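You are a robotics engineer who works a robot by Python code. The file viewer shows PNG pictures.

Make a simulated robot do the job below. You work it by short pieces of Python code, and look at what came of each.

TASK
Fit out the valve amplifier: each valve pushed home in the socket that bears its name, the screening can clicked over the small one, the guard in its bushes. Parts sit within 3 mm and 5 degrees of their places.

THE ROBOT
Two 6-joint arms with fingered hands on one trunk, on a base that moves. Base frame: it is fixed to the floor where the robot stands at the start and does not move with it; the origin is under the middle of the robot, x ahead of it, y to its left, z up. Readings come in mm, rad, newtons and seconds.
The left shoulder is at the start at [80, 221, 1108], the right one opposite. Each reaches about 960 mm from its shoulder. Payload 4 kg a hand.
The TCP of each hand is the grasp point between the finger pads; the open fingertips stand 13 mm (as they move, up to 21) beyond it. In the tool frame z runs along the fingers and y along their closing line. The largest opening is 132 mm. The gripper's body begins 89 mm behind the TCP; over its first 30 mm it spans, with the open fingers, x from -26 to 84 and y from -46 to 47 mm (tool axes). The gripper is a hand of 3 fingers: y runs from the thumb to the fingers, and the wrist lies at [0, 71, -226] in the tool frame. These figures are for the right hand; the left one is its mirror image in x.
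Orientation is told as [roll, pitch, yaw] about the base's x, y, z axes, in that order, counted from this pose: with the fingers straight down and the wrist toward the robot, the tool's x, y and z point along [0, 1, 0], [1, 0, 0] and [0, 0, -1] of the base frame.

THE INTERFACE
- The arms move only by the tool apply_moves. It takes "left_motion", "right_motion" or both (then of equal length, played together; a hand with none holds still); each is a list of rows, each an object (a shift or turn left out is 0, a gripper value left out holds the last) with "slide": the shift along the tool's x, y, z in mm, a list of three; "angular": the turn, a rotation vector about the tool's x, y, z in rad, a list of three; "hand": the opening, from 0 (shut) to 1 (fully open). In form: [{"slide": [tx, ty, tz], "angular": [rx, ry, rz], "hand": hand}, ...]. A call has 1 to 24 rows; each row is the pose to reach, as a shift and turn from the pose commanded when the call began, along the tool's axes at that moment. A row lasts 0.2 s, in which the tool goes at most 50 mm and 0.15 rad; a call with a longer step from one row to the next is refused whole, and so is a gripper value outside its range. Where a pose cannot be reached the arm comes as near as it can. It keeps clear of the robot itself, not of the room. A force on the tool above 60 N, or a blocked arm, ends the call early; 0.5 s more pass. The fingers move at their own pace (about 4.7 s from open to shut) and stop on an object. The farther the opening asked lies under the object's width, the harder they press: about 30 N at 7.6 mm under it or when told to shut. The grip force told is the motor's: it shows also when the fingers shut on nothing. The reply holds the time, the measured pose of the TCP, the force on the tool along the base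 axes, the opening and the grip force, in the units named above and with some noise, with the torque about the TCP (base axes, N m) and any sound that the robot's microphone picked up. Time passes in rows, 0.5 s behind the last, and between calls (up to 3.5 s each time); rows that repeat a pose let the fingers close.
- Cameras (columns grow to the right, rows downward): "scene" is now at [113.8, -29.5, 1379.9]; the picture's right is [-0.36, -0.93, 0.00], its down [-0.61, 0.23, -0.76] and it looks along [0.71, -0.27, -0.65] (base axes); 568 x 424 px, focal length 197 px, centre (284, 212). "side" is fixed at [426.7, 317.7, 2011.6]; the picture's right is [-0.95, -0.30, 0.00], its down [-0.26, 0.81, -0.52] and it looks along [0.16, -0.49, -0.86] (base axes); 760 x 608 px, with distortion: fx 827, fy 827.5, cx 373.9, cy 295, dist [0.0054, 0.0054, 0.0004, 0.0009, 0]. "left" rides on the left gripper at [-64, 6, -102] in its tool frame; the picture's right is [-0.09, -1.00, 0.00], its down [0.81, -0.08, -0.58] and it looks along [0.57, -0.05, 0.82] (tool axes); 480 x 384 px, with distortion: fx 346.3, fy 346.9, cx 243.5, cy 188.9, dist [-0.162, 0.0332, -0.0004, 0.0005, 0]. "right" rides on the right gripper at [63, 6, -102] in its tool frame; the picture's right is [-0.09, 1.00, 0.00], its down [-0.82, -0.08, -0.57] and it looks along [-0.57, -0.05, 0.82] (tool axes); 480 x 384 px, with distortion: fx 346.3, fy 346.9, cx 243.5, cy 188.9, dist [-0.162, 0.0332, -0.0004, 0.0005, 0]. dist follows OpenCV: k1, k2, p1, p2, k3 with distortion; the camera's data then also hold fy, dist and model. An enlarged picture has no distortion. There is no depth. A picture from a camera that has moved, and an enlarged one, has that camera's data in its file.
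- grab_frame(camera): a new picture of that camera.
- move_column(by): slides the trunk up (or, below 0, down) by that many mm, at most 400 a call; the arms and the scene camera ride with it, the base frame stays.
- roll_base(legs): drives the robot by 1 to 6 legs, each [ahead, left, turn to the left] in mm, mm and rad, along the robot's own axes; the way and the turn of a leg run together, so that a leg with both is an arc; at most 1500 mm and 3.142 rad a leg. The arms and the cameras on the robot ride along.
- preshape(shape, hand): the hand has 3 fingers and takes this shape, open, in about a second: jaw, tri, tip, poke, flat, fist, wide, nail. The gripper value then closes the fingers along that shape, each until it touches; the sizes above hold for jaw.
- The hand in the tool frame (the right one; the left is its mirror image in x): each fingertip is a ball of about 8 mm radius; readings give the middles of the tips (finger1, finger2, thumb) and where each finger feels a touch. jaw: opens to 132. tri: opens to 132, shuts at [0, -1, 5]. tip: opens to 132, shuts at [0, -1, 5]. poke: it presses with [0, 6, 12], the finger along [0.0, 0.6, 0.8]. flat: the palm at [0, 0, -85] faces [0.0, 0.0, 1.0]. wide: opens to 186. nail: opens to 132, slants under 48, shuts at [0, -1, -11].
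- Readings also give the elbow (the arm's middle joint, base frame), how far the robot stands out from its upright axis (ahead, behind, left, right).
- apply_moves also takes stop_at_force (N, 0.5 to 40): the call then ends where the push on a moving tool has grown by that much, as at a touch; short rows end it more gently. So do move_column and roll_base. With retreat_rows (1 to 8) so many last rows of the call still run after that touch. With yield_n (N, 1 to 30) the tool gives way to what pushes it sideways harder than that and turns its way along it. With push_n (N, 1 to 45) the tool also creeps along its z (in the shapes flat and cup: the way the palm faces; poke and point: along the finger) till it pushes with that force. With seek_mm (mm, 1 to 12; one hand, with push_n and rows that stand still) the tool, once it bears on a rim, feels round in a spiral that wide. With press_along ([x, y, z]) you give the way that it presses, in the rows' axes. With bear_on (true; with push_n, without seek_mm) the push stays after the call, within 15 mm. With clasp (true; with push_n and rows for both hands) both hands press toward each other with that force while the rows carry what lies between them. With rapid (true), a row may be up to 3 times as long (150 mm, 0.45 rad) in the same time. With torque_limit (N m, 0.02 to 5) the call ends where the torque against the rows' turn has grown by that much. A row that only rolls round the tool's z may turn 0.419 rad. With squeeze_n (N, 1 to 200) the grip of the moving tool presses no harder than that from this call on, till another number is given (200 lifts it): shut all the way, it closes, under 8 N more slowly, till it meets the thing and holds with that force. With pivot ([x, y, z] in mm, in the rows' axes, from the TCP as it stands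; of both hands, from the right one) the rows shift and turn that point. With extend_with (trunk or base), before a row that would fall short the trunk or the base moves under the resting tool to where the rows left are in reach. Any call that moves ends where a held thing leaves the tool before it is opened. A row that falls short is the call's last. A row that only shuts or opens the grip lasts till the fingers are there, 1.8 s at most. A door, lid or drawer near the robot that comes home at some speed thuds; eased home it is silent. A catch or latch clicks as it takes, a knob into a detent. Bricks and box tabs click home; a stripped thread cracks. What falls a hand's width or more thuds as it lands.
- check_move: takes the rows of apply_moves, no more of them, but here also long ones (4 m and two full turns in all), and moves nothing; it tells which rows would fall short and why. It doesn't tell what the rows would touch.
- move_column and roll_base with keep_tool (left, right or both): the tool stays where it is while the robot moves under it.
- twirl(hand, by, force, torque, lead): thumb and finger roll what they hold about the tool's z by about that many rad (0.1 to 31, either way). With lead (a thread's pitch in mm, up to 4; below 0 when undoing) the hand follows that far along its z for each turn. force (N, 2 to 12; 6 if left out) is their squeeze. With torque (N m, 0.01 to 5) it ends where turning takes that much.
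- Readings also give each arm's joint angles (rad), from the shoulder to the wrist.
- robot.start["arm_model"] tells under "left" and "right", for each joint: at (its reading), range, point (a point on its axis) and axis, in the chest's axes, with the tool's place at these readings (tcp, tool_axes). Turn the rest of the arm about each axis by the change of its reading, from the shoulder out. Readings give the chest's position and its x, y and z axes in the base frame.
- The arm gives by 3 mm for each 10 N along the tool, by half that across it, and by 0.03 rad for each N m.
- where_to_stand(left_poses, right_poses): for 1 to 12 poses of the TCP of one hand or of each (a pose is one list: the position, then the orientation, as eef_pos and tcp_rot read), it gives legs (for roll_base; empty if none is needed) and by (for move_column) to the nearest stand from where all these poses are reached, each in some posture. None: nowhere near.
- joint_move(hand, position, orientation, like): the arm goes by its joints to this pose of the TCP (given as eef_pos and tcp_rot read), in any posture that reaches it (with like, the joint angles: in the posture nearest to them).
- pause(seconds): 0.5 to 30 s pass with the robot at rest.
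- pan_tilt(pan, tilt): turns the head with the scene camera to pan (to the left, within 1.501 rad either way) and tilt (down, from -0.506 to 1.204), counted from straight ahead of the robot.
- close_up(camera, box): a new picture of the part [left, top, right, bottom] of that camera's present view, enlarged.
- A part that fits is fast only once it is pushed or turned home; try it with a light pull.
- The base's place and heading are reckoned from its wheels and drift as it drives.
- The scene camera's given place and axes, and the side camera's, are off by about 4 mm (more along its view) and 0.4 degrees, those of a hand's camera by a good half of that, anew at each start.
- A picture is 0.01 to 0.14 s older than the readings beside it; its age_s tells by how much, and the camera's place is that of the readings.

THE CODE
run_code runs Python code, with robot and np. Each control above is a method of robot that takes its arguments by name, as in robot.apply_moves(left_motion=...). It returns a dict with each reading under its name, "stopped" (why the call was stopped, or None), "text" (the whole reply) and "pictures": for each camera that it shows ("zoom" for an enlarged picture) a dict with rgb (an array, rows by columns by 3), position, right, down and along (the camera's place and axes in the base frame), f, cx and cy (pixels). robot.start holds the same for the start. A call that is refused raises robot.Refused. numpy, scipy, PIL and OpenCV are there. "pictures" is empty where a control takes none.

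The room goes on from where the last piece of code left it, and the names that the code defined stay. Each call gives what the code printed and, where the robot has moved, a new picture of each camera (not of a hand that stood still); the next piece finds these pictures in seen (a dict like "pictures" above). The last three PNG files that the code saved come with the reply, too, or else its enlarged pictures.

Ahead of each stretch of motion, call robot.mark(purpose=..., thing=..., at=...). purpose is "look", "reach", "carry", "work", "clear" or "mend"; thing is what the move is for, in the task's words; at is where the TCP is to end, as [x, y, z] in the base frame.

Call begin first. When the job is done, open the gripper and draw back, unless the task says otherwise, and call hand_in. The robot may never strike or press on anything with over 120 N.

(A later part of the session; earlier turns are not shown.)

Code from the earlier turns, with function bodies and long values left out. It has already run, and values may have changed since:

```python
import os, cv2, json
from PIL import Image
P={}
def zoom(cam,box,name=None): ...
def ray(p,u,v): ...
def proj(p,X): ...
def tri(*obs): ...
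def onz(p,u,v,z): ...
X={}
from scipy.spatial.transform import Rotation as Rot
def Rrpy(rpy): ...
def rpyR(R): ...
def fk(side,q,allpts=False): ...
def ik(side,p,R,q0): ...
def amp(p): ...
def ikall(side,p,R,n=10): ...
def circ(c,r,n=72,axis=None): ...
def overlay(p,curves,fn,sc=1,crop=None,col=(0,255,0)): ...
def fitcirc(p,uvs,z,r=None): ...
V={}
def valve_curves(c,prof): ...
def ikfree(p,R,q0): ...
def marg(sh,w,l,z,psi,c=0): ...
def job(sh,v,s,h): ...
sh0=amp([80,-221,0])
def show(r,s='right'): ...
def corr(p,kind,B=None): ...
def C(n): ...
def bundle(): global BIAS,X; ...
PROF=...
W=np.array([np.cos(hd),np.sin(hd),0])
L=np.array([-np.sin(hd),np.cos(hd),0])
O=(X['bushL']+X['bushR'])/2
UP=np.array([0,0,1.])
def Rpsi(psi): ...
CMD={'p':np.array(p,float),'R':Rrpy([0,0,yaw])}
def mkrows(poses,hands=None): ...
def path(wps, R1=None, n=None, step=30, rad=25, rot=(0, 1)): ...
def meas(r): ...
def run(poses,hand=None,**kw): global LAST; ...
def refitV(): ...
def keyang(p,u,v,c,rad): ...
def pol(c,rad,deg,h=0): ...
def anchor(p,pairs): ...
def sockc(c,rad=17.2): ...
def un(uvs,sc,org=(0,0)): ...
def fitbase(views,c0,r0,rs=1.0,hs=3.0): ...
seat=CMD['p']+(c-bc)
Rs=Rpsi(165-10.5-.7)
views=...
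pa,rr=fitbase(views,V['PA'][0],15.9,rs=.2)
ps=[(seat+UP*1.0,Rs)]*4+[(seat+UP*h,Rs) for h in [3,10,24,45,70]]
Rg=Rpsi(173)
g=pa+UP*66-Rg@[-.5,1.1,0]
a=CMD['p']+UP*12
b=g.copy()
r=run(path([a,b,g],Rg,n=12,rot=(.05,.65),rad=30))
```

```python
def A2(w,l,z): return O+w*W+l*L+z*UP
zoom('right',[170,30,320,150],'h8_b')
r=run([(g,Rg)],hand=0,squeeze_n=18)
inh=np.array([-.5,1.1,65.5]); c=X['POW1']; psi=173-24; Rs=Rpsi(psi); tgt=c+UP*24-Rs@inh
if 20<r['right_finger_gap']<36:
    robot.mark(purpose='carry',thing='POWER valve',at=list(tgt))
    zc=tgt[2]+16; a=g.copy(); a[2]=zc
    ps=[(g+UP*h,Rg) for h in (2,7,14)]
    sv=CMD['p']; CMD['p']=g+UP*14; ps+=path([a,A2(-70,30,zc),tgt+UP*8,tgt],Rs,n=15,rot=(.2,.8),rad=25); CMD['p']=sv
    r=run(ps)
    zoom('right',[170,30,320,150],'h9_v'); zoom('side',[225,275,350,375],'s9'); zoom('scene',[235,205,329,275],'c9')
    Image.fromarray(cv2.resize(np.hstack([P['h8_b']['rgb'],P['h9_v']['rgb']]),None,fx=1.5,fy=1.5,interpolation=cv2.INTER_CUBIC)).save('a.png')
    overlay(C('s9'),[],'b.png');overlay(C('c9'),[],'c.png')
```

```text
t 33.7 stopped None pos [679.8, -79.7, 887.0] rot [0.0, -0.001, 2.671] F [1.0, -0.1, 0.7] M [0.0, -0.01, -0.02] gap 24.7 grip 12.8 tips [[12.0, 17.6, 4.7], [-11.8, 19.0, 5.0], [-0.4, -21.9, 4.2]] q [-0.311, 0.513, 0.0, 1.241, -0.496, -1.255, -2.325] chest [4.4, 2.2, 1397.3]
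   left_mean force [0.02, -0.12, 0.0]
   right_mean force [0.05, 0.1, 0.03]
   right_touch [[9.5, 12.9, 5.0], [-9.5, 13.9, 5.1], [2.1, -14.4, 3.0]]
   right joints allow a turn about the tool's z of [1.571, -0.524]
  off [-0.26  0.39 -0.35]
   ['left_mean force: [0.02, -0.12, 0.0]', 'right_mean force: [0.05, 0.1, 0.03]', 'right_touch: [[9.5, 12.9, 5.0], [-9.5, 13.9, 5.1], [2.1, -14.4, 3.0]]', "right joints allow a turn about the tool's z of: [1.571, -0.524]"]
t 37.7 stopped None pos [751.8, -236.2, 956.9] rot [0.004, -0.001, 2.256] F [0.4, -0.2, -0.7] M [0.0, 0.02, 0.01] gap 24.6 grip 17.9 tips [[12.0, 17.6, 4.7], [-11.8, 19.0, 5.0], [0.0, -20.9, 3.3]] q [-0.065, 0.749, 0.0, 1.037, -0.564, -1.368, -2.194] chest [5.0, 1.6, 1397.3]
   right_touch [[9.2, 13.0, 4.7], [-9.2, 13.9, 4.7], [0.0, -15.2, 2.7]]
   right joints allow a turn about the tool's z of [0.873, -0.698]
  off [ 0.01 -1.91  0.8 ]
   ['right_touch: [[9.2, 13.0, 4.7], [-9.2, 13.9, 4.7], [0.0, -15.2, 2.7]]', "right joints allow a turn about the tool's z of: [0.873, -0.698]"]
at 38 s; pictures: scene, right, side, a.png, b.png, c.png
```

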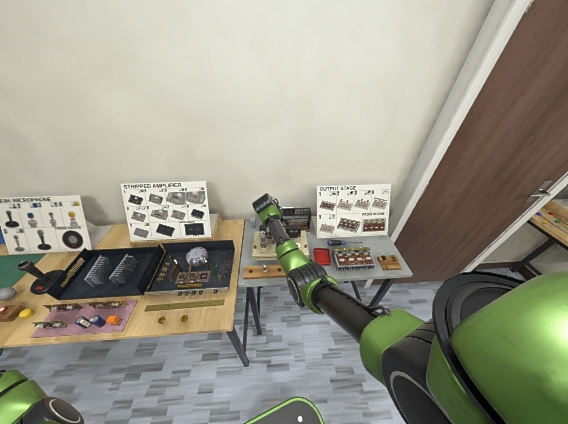

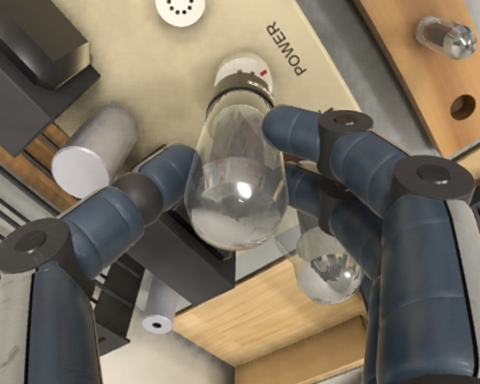

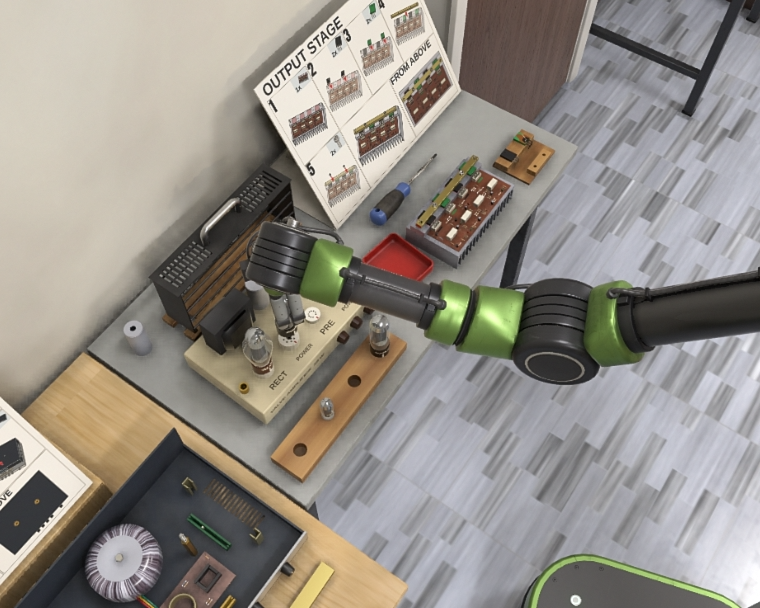

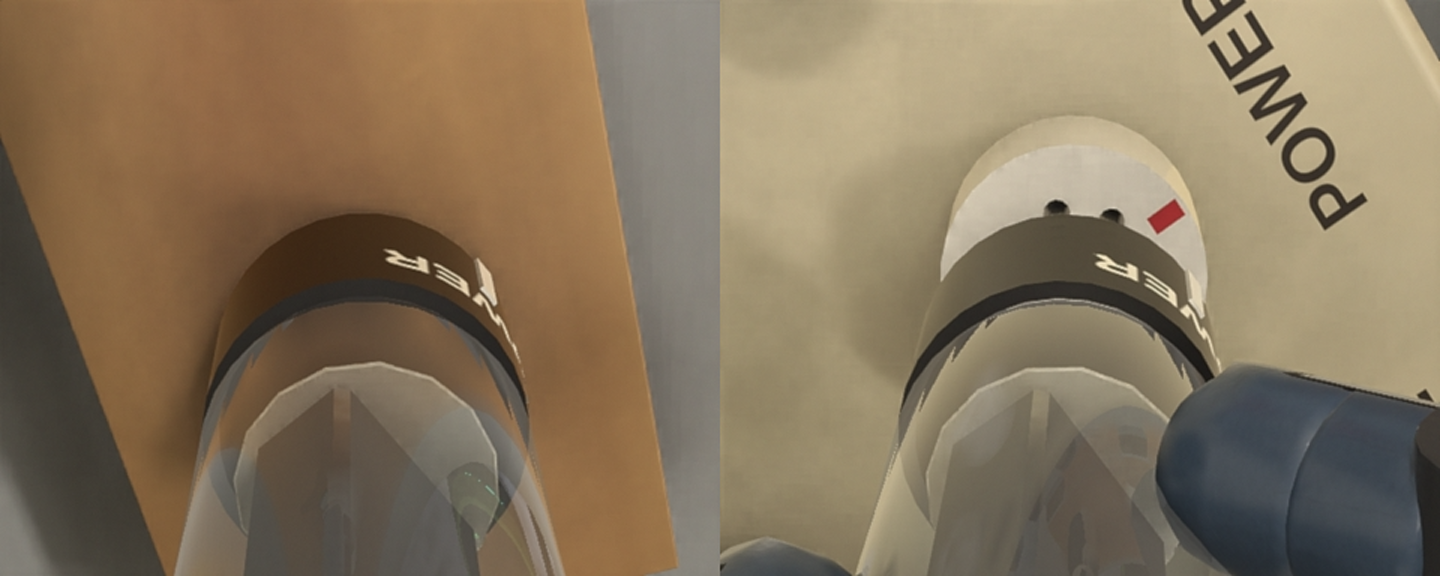

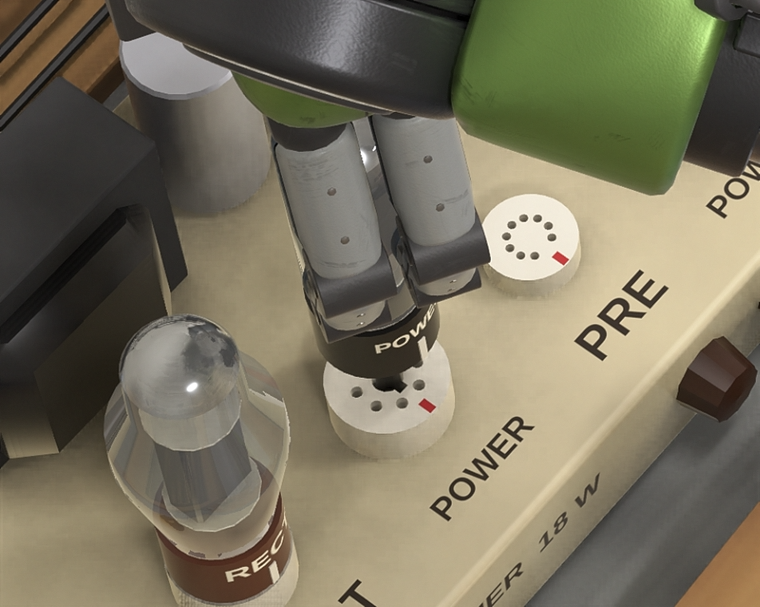

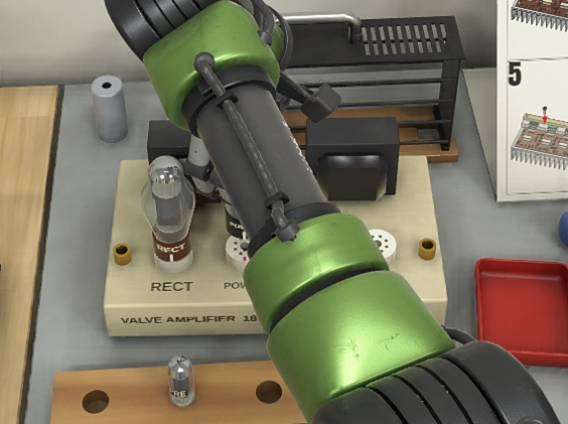

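```python
from scipy.ndimage import map_coordinates, gaussian_filter1d
def snap(p,cen,uvs,w=4):
    # move rough edge picks radially to the strongest edge
    im=p['rgb'].astype(float); c0=proj(p,cen)[0]; out=[]
    for uv in uvs:
        uv=np.array(uv,float); n=(uv-c0)/np.linalg.norm(uv-c0); tn=np.array([-n[1],n[0]]); s=np.arange(-w,w+.01,.1)
        pr=np.mean([[map_coordinates(im[...,k],(uv+np.outer(s,n)+t*tn).T[::-1],order=1) for k in range(3)] for t in (-2,-1,0,1,2)],0)
        gr=np.linalg.norm(gaussian_filter1d(pr,6,axis=1,order=1,mode='nearest'),axis=0); out.append(tuple(uv+n*s[gr.argmax()]))
    return out
o_=(-480,0)
hA=anchor(C('h9_v'),list(zip([pol(c,13.6,0),pol(c,8.8,67.5),pol(c,8.8,22.5)],un([(1166,216),(1056,211),(1113,220)],1.5,o_))))
se=snap(hA,c,un([(1070,145),(1010,161),(965,205),(945,250),(1135,163),(1190,228)],1.5,o_)); sc_,sr=fitcirc(hA,se,c[2],16.5); print('socket rim',sc_-c); hA['position']=hA['position']-(sc_-c)
b=c+UP*25
views=[(hA,snap(hA,b,un([(1085,215),(1010,226),(960,258),(1140,231),(1172,252),(985,239)],1.5,o_)),.15),(C('s9'),snap(C('s9'),b,[(328,358),(338,367),(350,373),(365,377),(407,371),(415,366),(434,345)]),.15)]
bc,br=fitbase(views,b,15.9,rs=.15); print(amp(bc)-amp(c),br)
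print(keyang(C('s9'),423,351,bc,16.4),keyang(hA,*un([(1194,291)],1.5,o_)[0],bc,16.4))
print('in hand',meas(LAST)[1].T@(bc-meas(LAST)[0]))
PROF['PA']=[(0,15.9),(20,16.3),(80,16.3)]
cur=sockc(c,16.5)+valve_curves(bc,PROF['PA'])+[np.array([pol(bc,16.4,0,0),pol(bc,16.4,0,10)])]
overlay(hA,cur,'a.png',2); overlay(C('s9'),cur,'b.png',4,crop=[290,280,490,470])
zoom('right',[400,5,480,69],'h9_pre'); overlay(C('h9_pre'),[],'c.png',2)
zoom('right',[120,270,200,344],'h9_can'); zoom('side',[265,360,390,460],'s9_pre')
```

```text
anchor [-1.19  1.36 -0.1 ] 0.8194387732232258
socket rim [0.39 0.05 0.  ]
res [ 0.68  0.91  0.33  0.09 -0.07  0.44  0.74 -0.03  0.98  0.5  -0.51 -1.13
 -2.84  4.69 -2.49] sd [0.1  0.09 0.38 0.11]
[ 0.34 -0.72 27.74] 16.002618317258925
(-2.4, 4.6) (0.6, 5.0)
in hand [-1.51  1.86 62.56]
at 38 s; pictures: a.png, b.png, c.png
```

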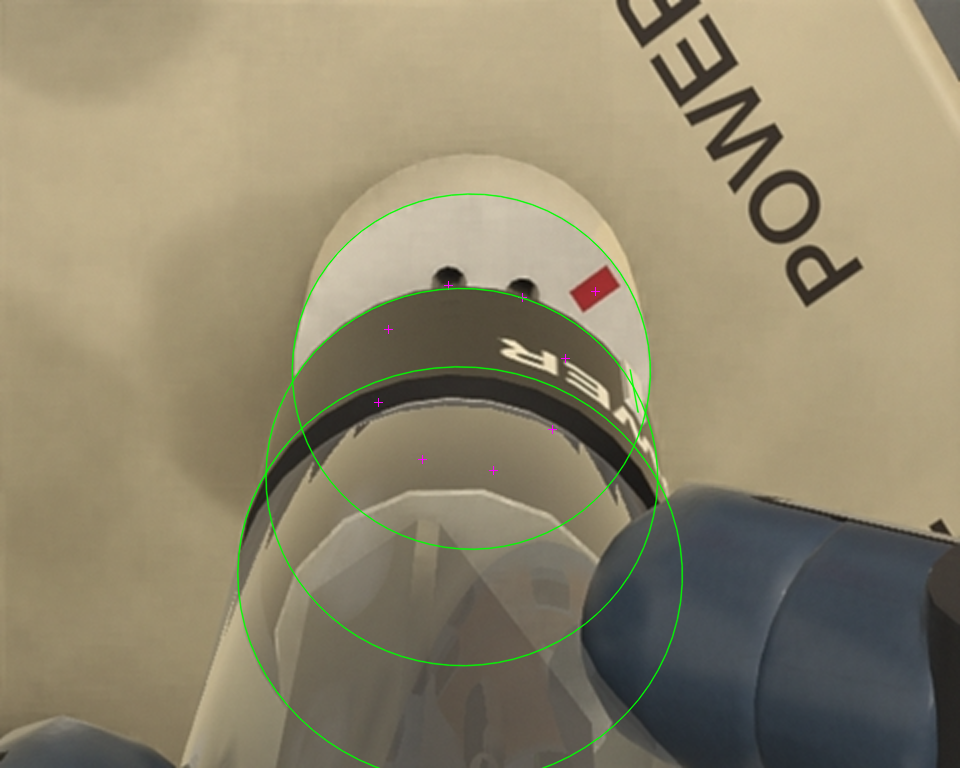

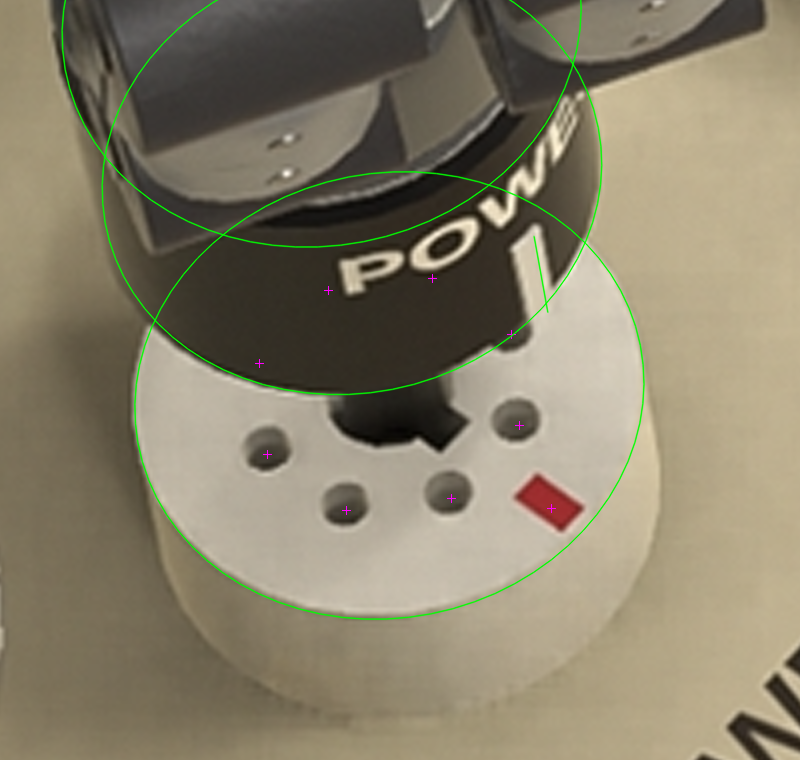

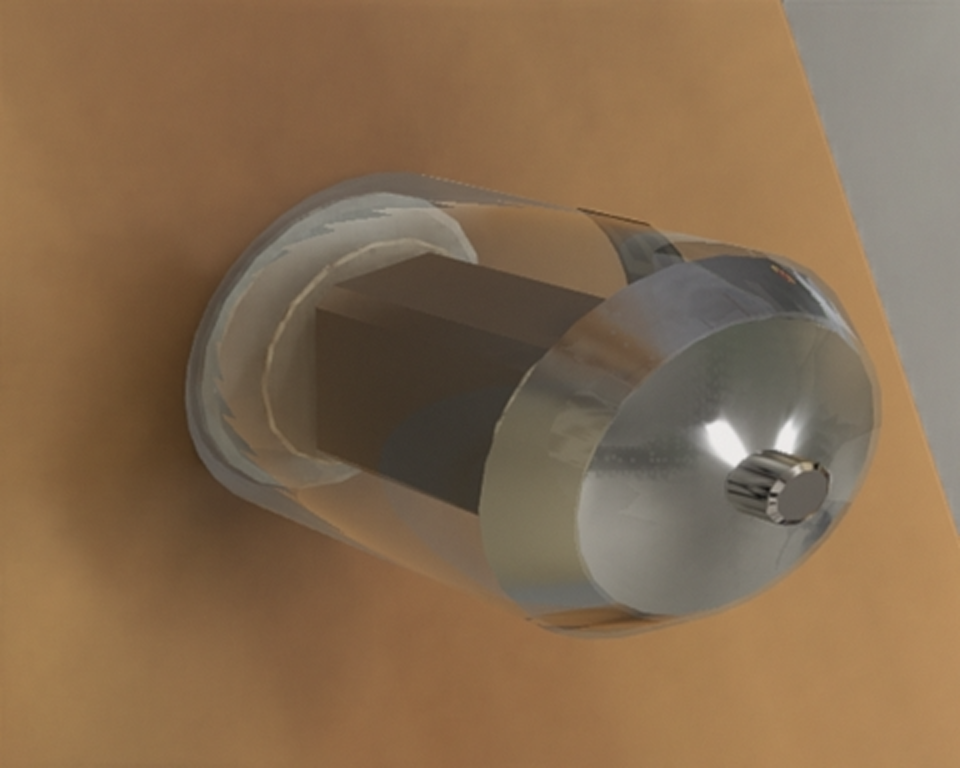

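```python
def seat_it(seat,Rs,thing,h0,hin=16,press=-6,pull=3.2,f=5):
    robot.mark(purpose='carry',thing=thing,at=list(seat))
    hs=[h for h in np.arange(h0-3,hin+1,-4.)]+list(np.arange(hin,-.1,-2.))
    r=run([(seat+UP*h,Rs) for h in hs],stop_at_force=f); print('height',meas(r)[0]-seat)
    if r['stopped']: return False
    robot.mark(purpose='work',thing=thing,at=list(seat))
    r=run([(seat+UP*h,Rs) for h in np.linspace(-1.5,press,4)],stop_at_force=16); print('height',meas(r)[0]-seat)
    if r['stopped'] or 'heard' not in r: return False
    r=run([(seat+UP*h,Rs) for h in [-2.5,1,pull-.7,pull]]); print('height',meas(r)[0]-seat)
    return True
seat=CMD['p']-UP*27.5+L*.2-W*.1; Rs=Rpsi(psi+.8)
ok=seat_it(seat,Rs,'POWER valve',27.5); print(ok)
zoom('right',[170,30,320,150],'h10_v'); zoom('side',[225,275,350,375],'s10')
```

```text
t 40.9 stopped stopped in row 11 (right hand): the force on the tool changed by as much as was asked; the commanded pose now lies on the row's line, as far along as the tool got pos [751.1, -231.7, 931.4] rot [0.008, -0.002, 2.265] F [-4.2, 1.0, 0.1] M [0.01, 0.02, 0.03] gap 24.7 grip 18.0 tips [[12.0, 17.6, 4.7], [-11.8, 19.0, 5.0], [0.0, -20.9, 3.3]] q [-0.066, 0.744, 0.0, 0.972, -0.571, -1.307, -2.162] chest [2.9, 1.9, 1398.0]
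   right_touch [[9.4, 12.8, 5.0], [-10.1, 15.5, 4.8], [-0.3, -14.8, 2.7]]
   right joints allow a turn about the tool's z of [0.698, -0.698]
   heard snap
   stopped in row 11 (right hand) the force on the tool changed by as much as was asked; the commanded pose now lies on the row's line, as far along as the tool got
  off [-0.66  2.37  2.8 ]
   ['right_touch: [[9.4, 12.8, 5.0], [-10.1, 15.5, 4.8], [-0.3, -14.8, 2.7]]', "right joints allow a turn about the tool's z of: [0.698, -0.698]", 'heard: snap', "stopped in row 11 (right hand): the force on the tool changed by as much as was asked; the commanded pose now lies on the row's line, as far along as the tool got"]
height [-0.66  2.37  2.8 ]
False
at 41 s; pictures: scene, right, side, 068_zoom.png, 069_zoom.png
```

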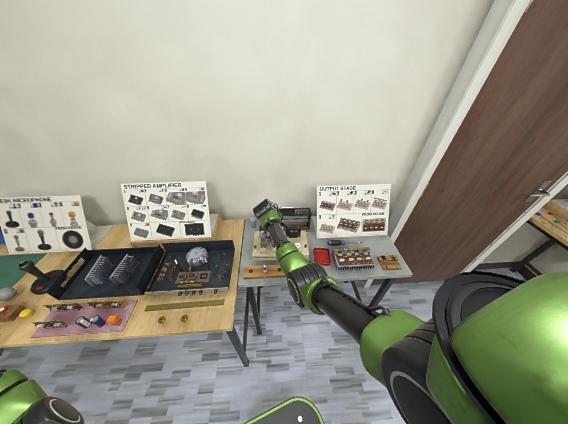

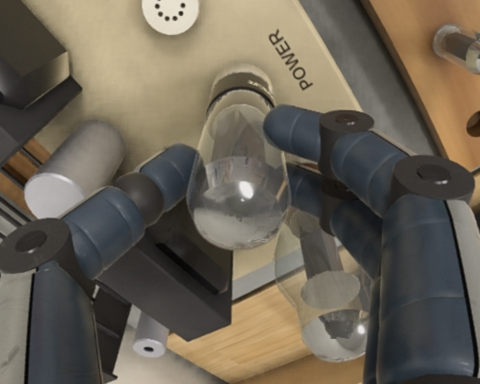

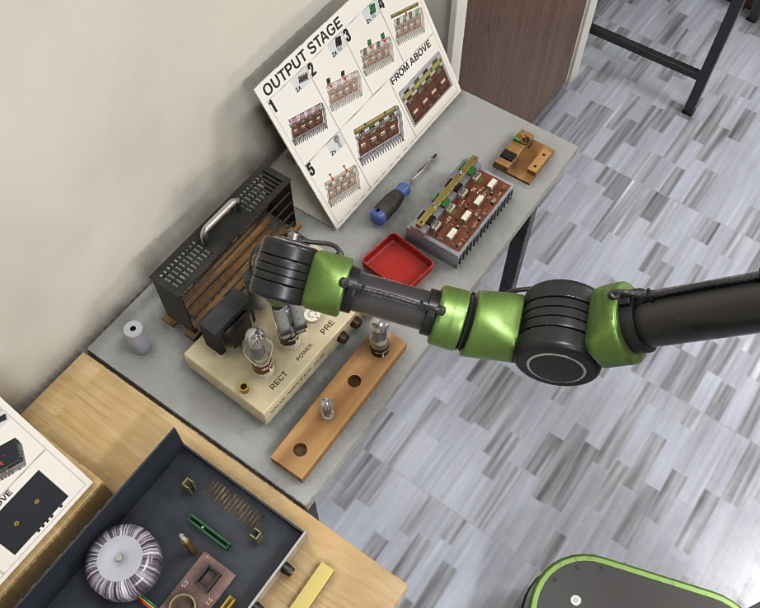

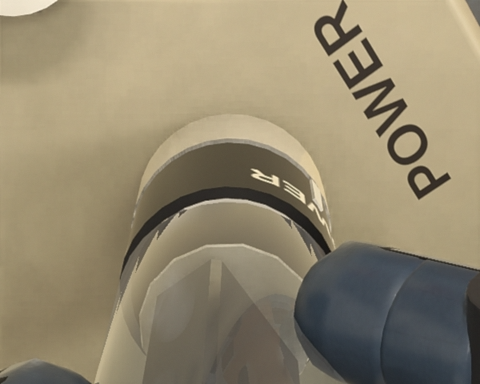

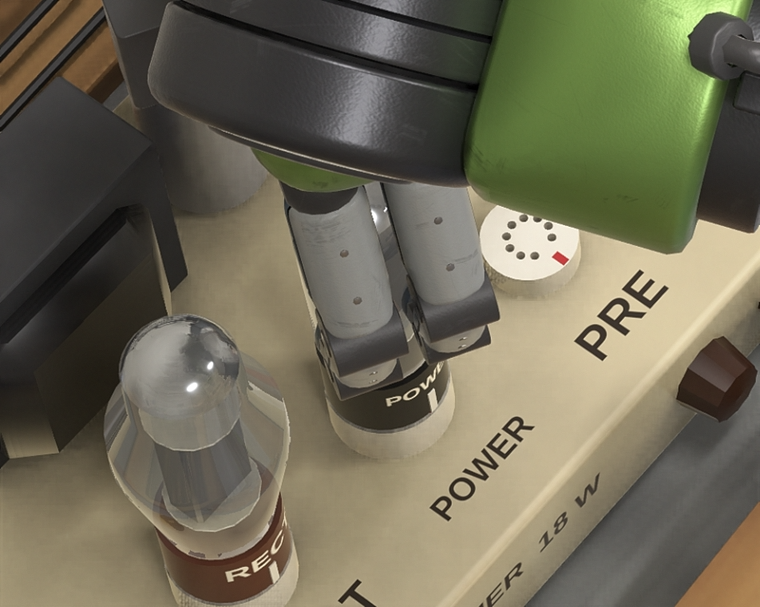

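```python
CMD['p'],CMD['R']=seat+UP*2.2,Rs; seat=seat+UP*2.2
robot.mark(purpose='work',thing='POWER valve',at=list(seat))
r=run([(seat+UP*h,Rs) for h in [1.6,3.0]]); print('height',meas(r)[0]-seat)
zoom('right',[170,30,320,150],'h11_v')
views=[(C('h1_pre'),[(229,68),(195,76),(170,98),(265,78),(288,102)],.2),(C('s_rackL'),[(434,190),(448,208),(472,214),(498,205),(511,186)],.3),(C('c0_front'),un([(520,474),(492,466),(555,466)],3,(0,160)),.5)]
pre,rr=fitbase(views,V['PRE'][0],10.3,rs=.4); print(pre,rr,V['PRE'],X['pretip'])
overlay(C('s9_pre'),[],'a.png',6,crop=[310,210,450,390]); overlay(C('c0_front'),[],'b.png',10,crop=[140,240,205,325]); overlay(C('h11_v'),[],'c.png')
```

```text
t 41.5 stopped None pos [751.0, -231.7, 931.6] rot [0.008, -0.003, 2.265] F [-1.3, 1.3, -3.4] M [-0.01, 0.02, 0.04] gap 24.6 grip 18.4 tips [[12.0, 17.6, 4.7], [-11.8, 19.0, 5.0], [0.0, -20.9, 3.3]] q [-0.065, 0.74, 0.0, 0.981, -0.569, -1.311, -2.166] chest [4.7, 1.4, 1397.6]
   right_touch [[9.1, 12.8, 5.0], [-9.9, 14.7, 4.8], [-0.1, -14.7, 2.6]]
   right joints allow a turn about the tool's z of [0.698, -0.698]
  off [-0.76  2.37 -2.2 ]
   ['right_touch: [[9.1, 12.8, 5.0], [-9.9, 14.7, 4.8], [-0.1, -14.7, 2.6]]', "right joints allow a turn about the tool's z of: [0.698, -0.698]"]
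height [-0.76  2.37  0.8 ]
res [-0.26  0.76 -0.21 -0.07 -0.16 -0.31 -0.39  0.01  0.46  0.02  0.56  0.59
 -0.38 -1.57  1.76] sd [0.13 0.11 0.42 0.15]
[ 658.19 -145.52  823.03] 10.196265956383701 (array([ 658.57, -146.45,  820.75]), np.float64(10.329758323000824)) [ 657.81 -145.54  874.08]
at 42 s; pictures: scene, side, a.png, b.png, c.png
```

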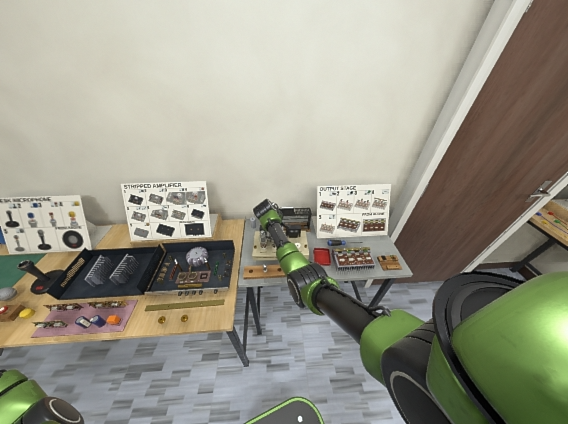

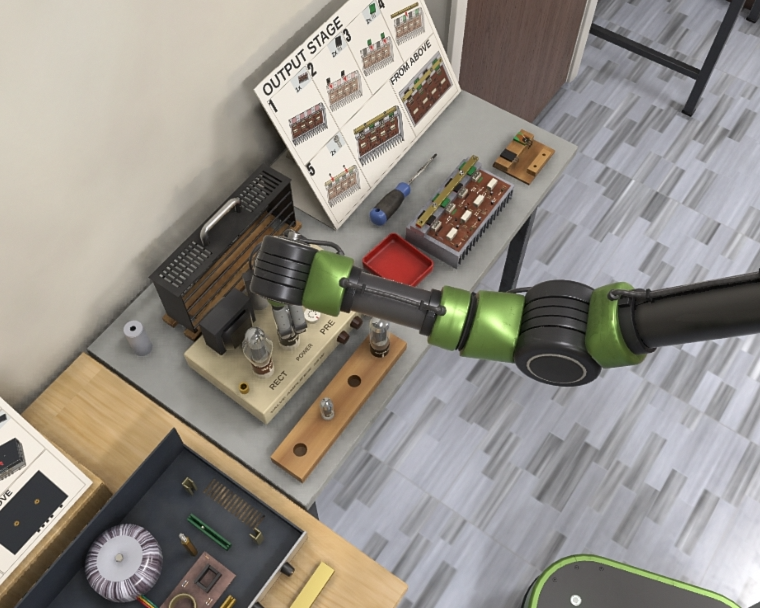

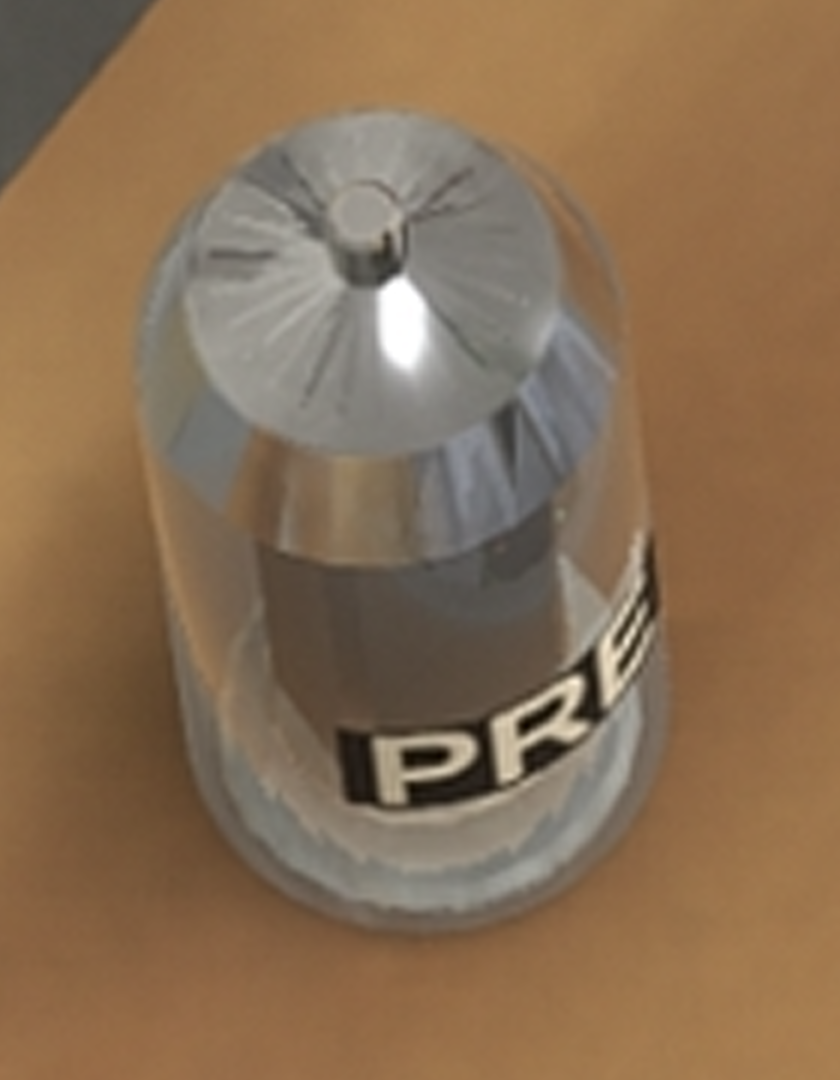

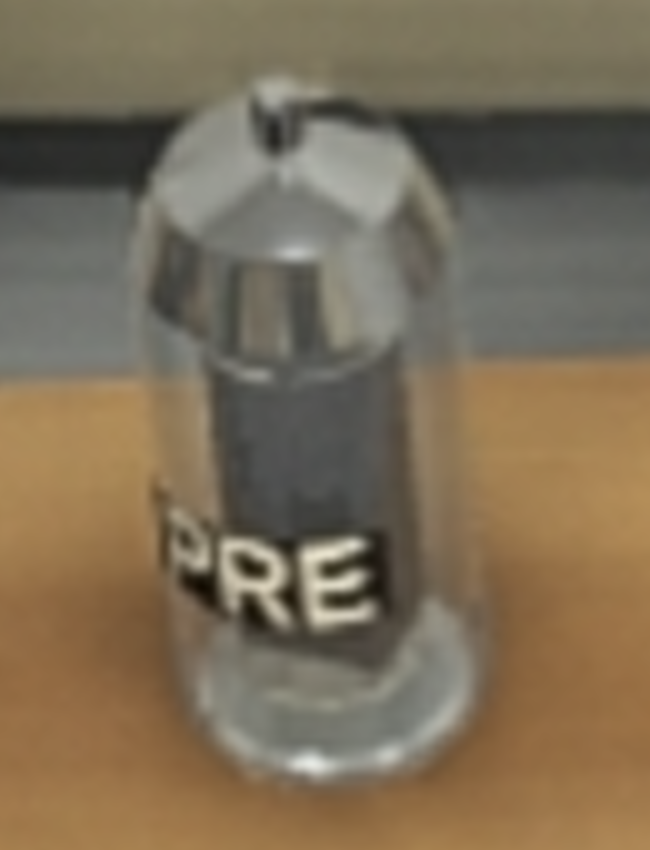

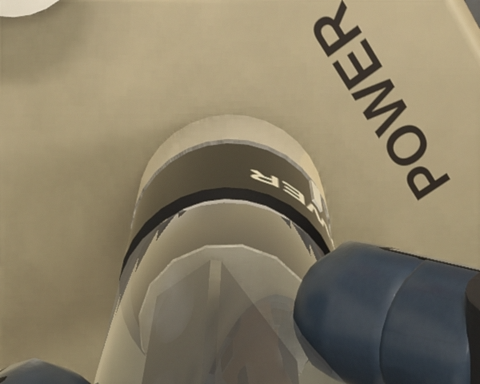

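```python
e1=keyang(C('s9_pre'),*un([(341,767)],6,(310,210))[0],pre,10.7); e2=keyang(C('c0_front'),*un([(387,580)],10,(140,240))[0],pre,10.7); e3=keyang(C('h1_pre'),283,132,pre,10.7); print(e1,e2,e3,(e1[0]+e2[0])/2,(e1[0]+e3[0])/2)
def edgeang(p,a,b,z): d=onz(p,*a,z)-onz(p,*b,z); return np.degrees(np.arctan2(d@L,d@W)),np.linalg.norm(d)
print(edgeang(C('h9_pre'),*un([(316,449),(316,309)],2),832),edgeang(C('h9_pre'),*un([(335,286),(430,252)],2),832),edgeang(C('h1_pre'),(208,111),(248,111),832))
hs=np.array([onz(C('s_sockR'),u,v,X['PRE'][2]) for u,v in [(229.5,354),(244,354.5),(255,362),(258.5,374),(240.5,393.5),(226,393),(215,385),(211.5,373),(217,361),(267.5,396),(183.5,375),(287.5,372)]])-X['PRE']
print(np.linalg.norm(hs,axis=1),np.degrees(np.arctan2(-hs@L,-hs@W)))
sh=(sh0[0],sh0[1],1398)
for psi in (120,125,130,140): print(psi,[round(marg(sh,-117,76,z,psi),2) for z in (855,930,990)])
```

```text
(-64.7, 18.9) (28.7, 17.7) (28.7, 17.6) -18.0 -18.0
(np.float64(72.19951087842094), np.float64(8.705036828067742)) (np.float64(-16.224362948381255), np.float64(5.727820532111723)) (np.float64(-19.92208190043112), np.float64(5.74854906998065))
[ 5.97  5.96  5.99  5.98  6.09  6.08  5.99  5.99  6.   10.78 13.09 13.34] [ 143.51  107.32   71.83   36.04  -36.92  -72.22 -108.18 -143.91  179.71
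   -0.28 -140.59   39.35]
120 [-0.5, -0.5, -0.5]
125 [-0.5, -0.5, -0.5]
130 [-0.5, -0.5, -0.5]
140 [0.52, 0.36, 0.24]
at 42 s; pictures: none, as the robot has not moved
```

```python
robot.mark(purpose='clear',thing='POWER valve',at=list(seat+UP*60))
ps=[(seat+UP*.6,Rs)]*3+[(seat+UP*h,Rs) for h in [2,8,20,38,60]]
r=run(ps,hand=50/132)
Rg=Rpsi(150); g=np.array([658.1,-145.5,822.5])+UP*34-Rg@[-.7,1.6,0]
robot.mark(purpose='reach',thing='PRE valve',at=list(g))
a=CMD['p']+UP*14; b=g.copy(); b[2]=940
r=run(path([a,A2(-65,45,a[2]-4),b,g],Rg,n=13,rot=(.05,.7),rad=30))
zoom('right',[160,60,330,230],'h12_v'); zoom('side',[265,360,390,460],'s12')
```

```text
t 43.6 stopped None pos [751.7, -234.3, 992.0] rot [0.003, 0.0, 2.263] F [0.1, 0.1, -0.6] M [0.03, 0.03, 0.02] gap 50.2 grip 0.1 tips [[12.2, 33.5, 4.4], [-12.3, 32.7, 4.9], [0.8, -33.5, 3.7]] q [-0.065, 0.763, 0.0, 1.112, -0.553, -1.438, -2.248] chest [4.4, 1.2, 1397.6]
   right joints allow a turn about the tool's z of [1.047, -0.698]
  off [-0.06 -0.23  1.2 ]
   ["right joints allow a turn about the tool's z of: [1.047, -0.698]"]
t 46.7 stopped None pos [657.1, -146.7, 855.7] rot [0.005, -0.001, 2.263] F [0.3, 0.3, 1.1] M [-0.01, 0.0, 0.02] gap 50.3 grip 0.0 tips [[12.2, 33.5, 4.4], [-12.3, 32.7, 4.9], [0.8, -33.5, 3.7]] q [-0.236, 0.464, 0.0, 1.229, -0.628, -1.384, -2.007] chest [4.0, 2.1, 1397.7]
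   right joints allow a turn about the tool's z of [1.745, -0.873]
  off [-1.49  0.48 -0.8 ]
   ["right joints allow a turn about the tool's z of: [1.745, -0.873]"]
at 47 s; pictures: scene, right, side, 076_zoom.png, 077_zoom.png
```

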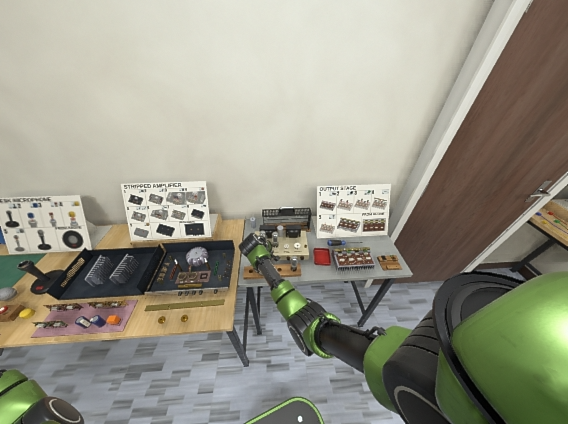

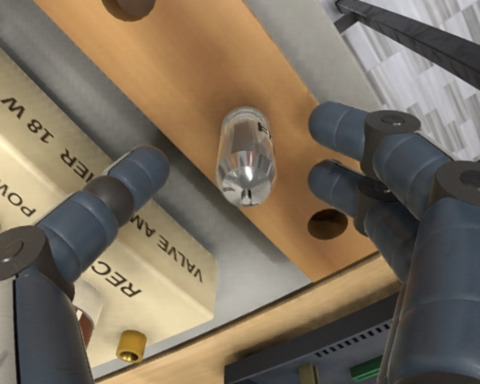

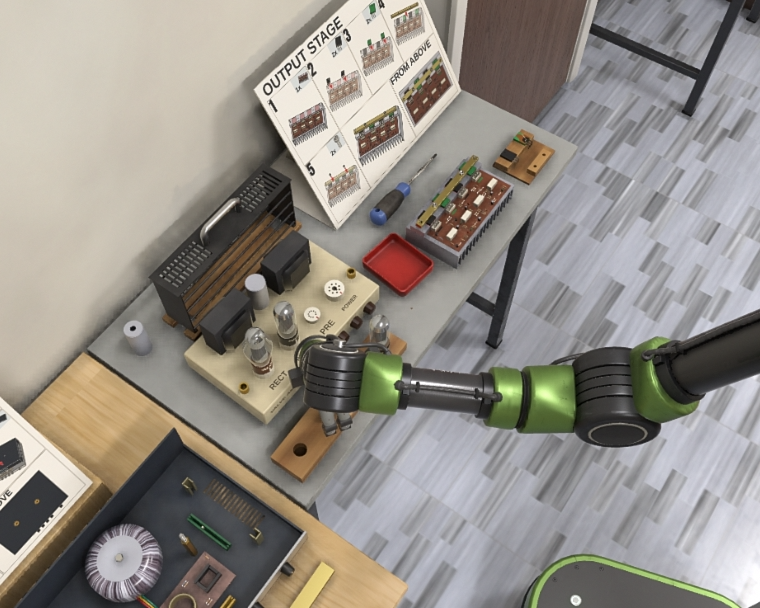

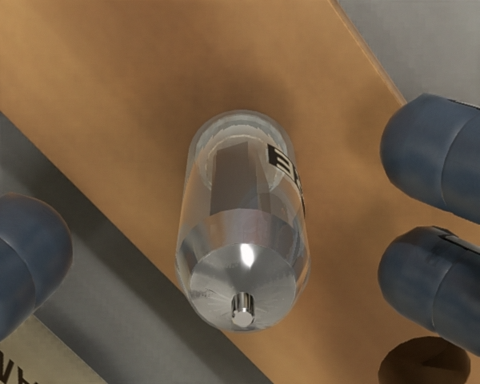

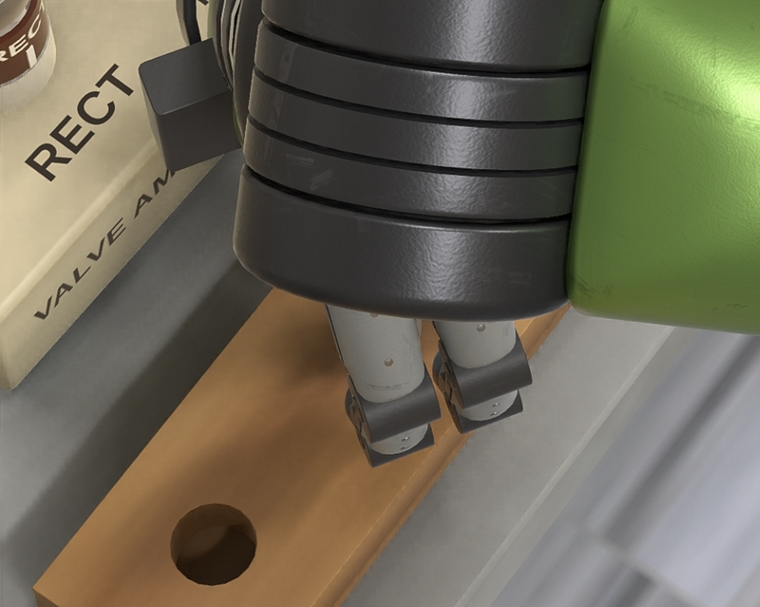

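```python
pp,RR=meas(LAST); print('tip in hand',RR.T@(onz(C('h12_v'),242,318,X['pretip'][2])-pp),'base',RR.T@(fitcirc(C('h12_v'),[(240,109),(205,121),(190,146),(275,121),(292,146)],823,10.2)[0]-pp))
zoom('right',[175,95,320,215],'h12_b')
r=run([(g,Rg)],hand=0,squeeze_n=14)
zoom('right',[175,95,320,215],'h13_b')
Image.fromarray(cv2.resize(np.hstack([P['h12_b']['rgb'],P['h13_b']['rgb']]),None,fx=1.5,fy=1.5,interpolation=cv2.INTER_CUBIC)).save('a.png')
```

```text
tip in hand [  1.09  -0.46 -18.38] base [ 0.2  -0.77 32.7 ]
t 48.9 stopped None pos [657.2, -146.5, 856.0] rot [0.005, 0.0, 2.263] F [-0.3, -1.2, 0.2] M [0.01, -0.02, 0.01] gap 11.8 grip 9.7 tips [[12.6, 15.7, 5.3], [-11.7, 17.3, 4.7], [-0.3, -10.3, 4.0]] q [-0.236, 0.464, 0.0, 1.23, -0.628, -1.384, -2.007] chest [3.9, 2.1, 1397.7]
   left_mean force [-0.05, 0.06, -0.01]
   right_mean force [0.26, 0.16, 0.14]
   right_touch [[8.3, 11.2, 4.8], [-8.0, 11.7, 4.9], [-1.4, -4.7, 4.2]]
   right joints allow a turn about the tool's z of [1.745, -0.873]
  off [-1.39  0.68 -0.5 ]
   ['left_mean force: [-0.05, 0.06, -0.01]', 'right_mean force: [0.26, 0.16, 0.14]', 'right_touch: [[8.3, 11.2, 4.8], [-8.0, 11.7, 4.9], [-1.4, -4.7, 4.2]]', "right joints allow a turn about the tool's z of: [1.745, -0.873]"]
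at 49 s; pictures: scene, right, side, a.png
```

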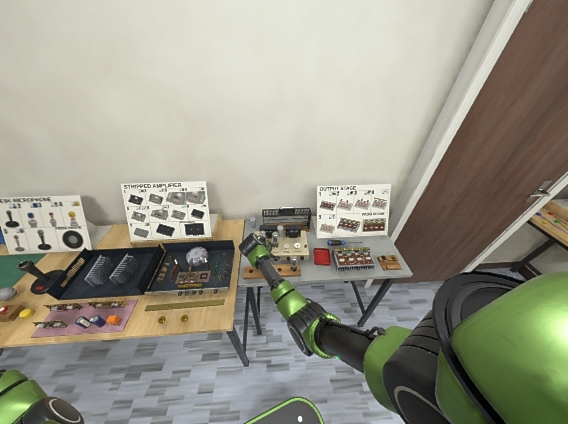

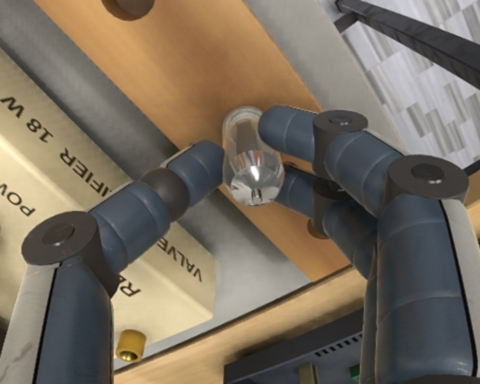

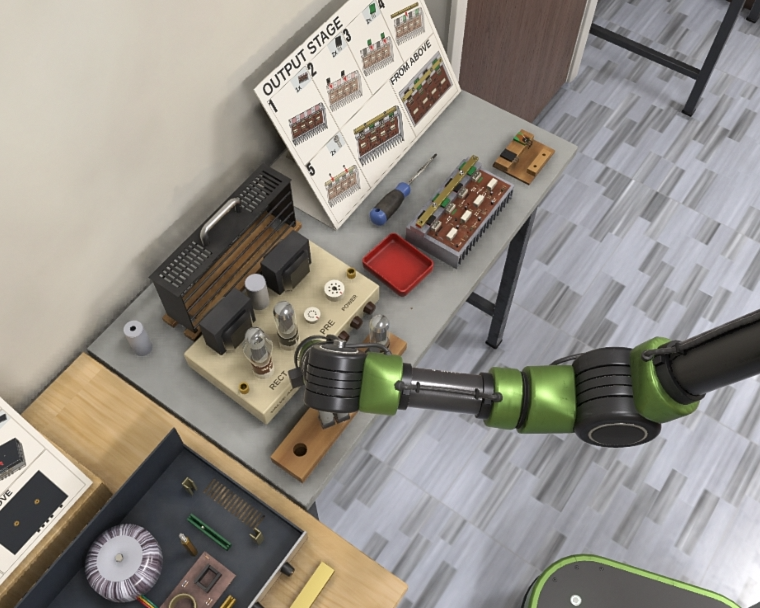

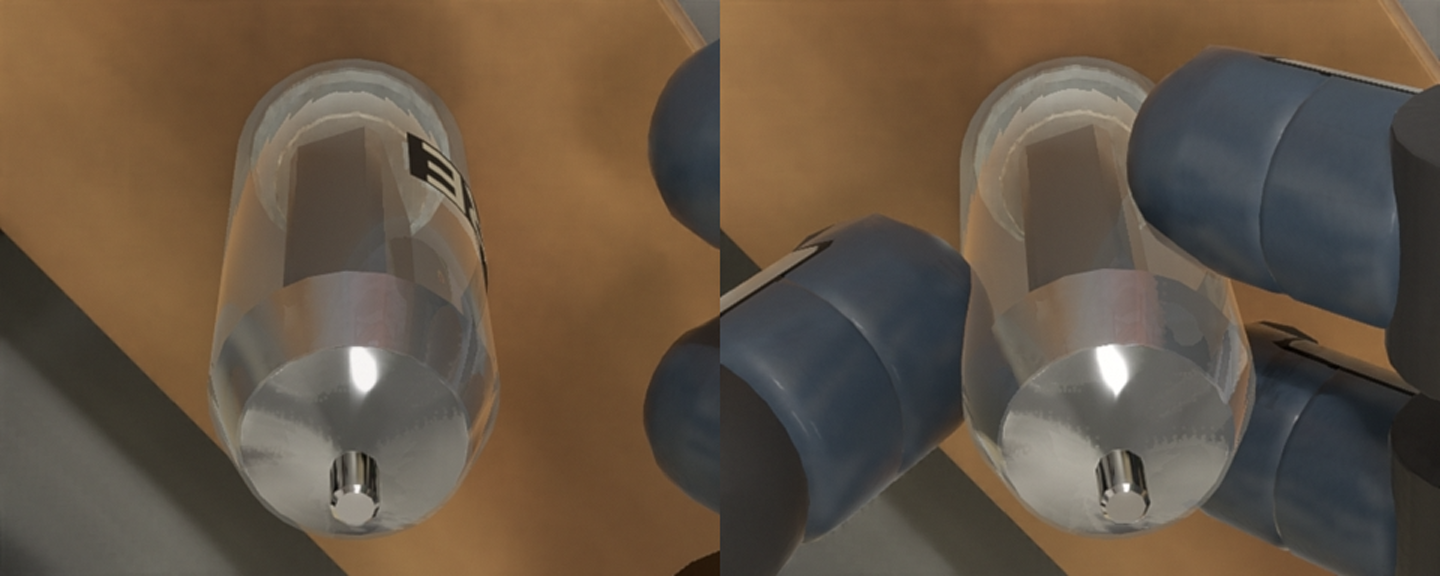

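```python
pp,RR=meas(LAST); o_=(-480,0)
def inh_pre(p,tip,edge):
    t=RR.T@(onz(p,*tip,X['pretip'][2])-pp); b=RR.T@(fitcirc(p,edge,823,10.2)[0]-pp); return t,b
t0,b0=inh_pre(C('h12_b'),un([(354,507)],1.5)[0],un([(350,59),(290,75),(250,113),(410,75),(450,113)],1.5))
t1,b1=inh_pre(C('h13_b'),un([(1125,505)],1.5,o_)[0],un([(1075,57),(1015,73),(975,110),(1130,71)],1.5,o_))
print(t0,b0,t1,b1)
axv=(t1-b1)-(t0-b0)+RR.T@UP*51; axv/=np.linalg.norm(axv); print('axis in hand',axv)
def level(Rn,axv):
    a=Rn@axv; v=np.cross(a,UP); return Rot.from_rotvec(v/np.linalg.norm(v)*np.arcsin(np.linalg.norm(v))).as_matrix()@Rn
psi=150+18-.2; Rs=level(Rpsi(psi),axv); c=X['PRE']; inh=np.array([-.3,0,31.5]); tgt=c+UP*17-Rs@inh
robot.mark(purpose='carry',thing='PRE valve',at=list(tgt))
zc=tgt[2]+14; a=g.copy(); a[2]=zc-8
ps=[(g+UP*h,Rg) for h in (2,6,12)]
sv=CMD['p']; CMD['p']=g+UP*12; ps+=path([a,A2(-95,-31,zc),tgt+UP*8,tgt],Rs,n=15,rot=(.1,.6),rad=25); CMD['p']=sv
# clearance of the thumb (as a chain of balls) to the two seated valves and the right POWER valve
def clear(ps,obst,chain):
    out={}
    for name,(cc,rad,top) in obst.items():
        dmin=1e9
        for (p0,Ra),(p1,Rb) in zip(ps[:-1],ps[1:]):
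          for t in (0,.5,1):
            for q,rb in chain:
                w=(1-t)*(p0+Ra@q)+t*(p1+Rb@q); dmin=min(dmin,np.hypot(max(np.linalg.norm((w-cc)[:2])-rad,0),max(w[2]-top,0))-rb)
        out[name]=round(float(dmin),1)
    return out
def chain(gap):
    y=gap/2+8; ch=[]
    for x,s in ((0,-1),(12,1),(-12,1)):
        K=np.array([[x,s*y,5],[x,s*(y+24),-10],[x,s*(y*.5+48),-38],[x,s*35,-88]])
        for i in range(3): ch+=[(K[i]+(K[i+1]-K[i])*t,9+i*2) for t in (0,.33,.66,1)]
    return ch+[(np.array([63,6,-108]),22),(np.array([0,0,-115]),30)]
OB={'RECT':(X['RECT'],22.5,975),'POW1':(X['POW1'],16.5,965),'PB':(V['PB'][0],16.5,920)}
cl=clear(ps,OB,chain(12)); print(cl)
if min(cl.values())>6:
    r=run(ps)
    zoom('right',[160,65,335,215],'h14_v'); zoom('side',[250,255,375,355],'s14'); zoom('scene',[235,205,329,275],'c14')
```

```text
[  1.26  -0.48 -18.08] [ 0.3  -0.81 33.  ] [  0.65   2.76 -18.08] [ 0.03 -0.43 33.  ]
axis in hand [-0.    0.06 -1.  ]
{'RECT': 43.8, 'POW1': 18.5, 'PB': 3.6}
at 49 s; pictures: none, as the robot has not moved
```

```python
zc=tgt[2]+28; a=g.copy(); a[2]=zc-15
ps=[(g+UP*h,Rg) for h in (2,6,12)]
sv=CMD['p']; CMD['p']=g+UP*12; ps+=path([a,A2(-88,-25,zc),tgt+UP*14,tgt],Rs,n=15,rot=(.1,.6),rad=25); CMD['p']=sv
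cl=clear(ps,OB,chain(12)); print(cl)
if min(cl.values())>8:
    r=run(ps)
    zoom('right',[160,65,335,215],'h14_v'); zoom('side',[250,255,375,355],'s14'); zoom('scene',[235,205,329,275],'c14')
    overlay(C('h14_v'),[],'a.png',2.5); overlay(C('s14'),[],'b.png',3,crop=[250,200,550,480]); overlay(C('c14'),[],'c.png')
```

```text
{'RECT': 42.9, 'POW1': 18.5, 'PB': 14.2}
t 52.9 stopped None pos [732.7, -287.6, 909.5] rot [0.0, -0.058, 2.581] F [-0.1, -0.9, -0.7] M [-0.03, 0.03, 0.0] gap 12.5 grip 9.4 tips [[12.6, 15.7, 5.3], [-11.9, 15.8, 4.9], [0.4, -11.9, 4.1]] q [0.061, 0.656, 0.0, 1.079, -0.316, -1.171, -2.602] chest [3.6, 0.6, 1399.0]
   right_touch [[8.4, 10.5, 4.0], [-7.6, 11.4, 5.1], [-0.1, -5.9, 3.6]]
   right joints allow a turn about the tool's z of [1.047, -0.349]
  off [-0.47  0.21 -0.61]
   ['right_touch: [[8.4, 10.5, 4.0], [-7.6, 11.4, 5.1], [-0.1, -5.9, 3.6]]', "right joints allow a turn about the tool's z of: [1.047, -0.349]"]
at 53 s; pictures: scene, right, side, a.png, b.png, c.png
```

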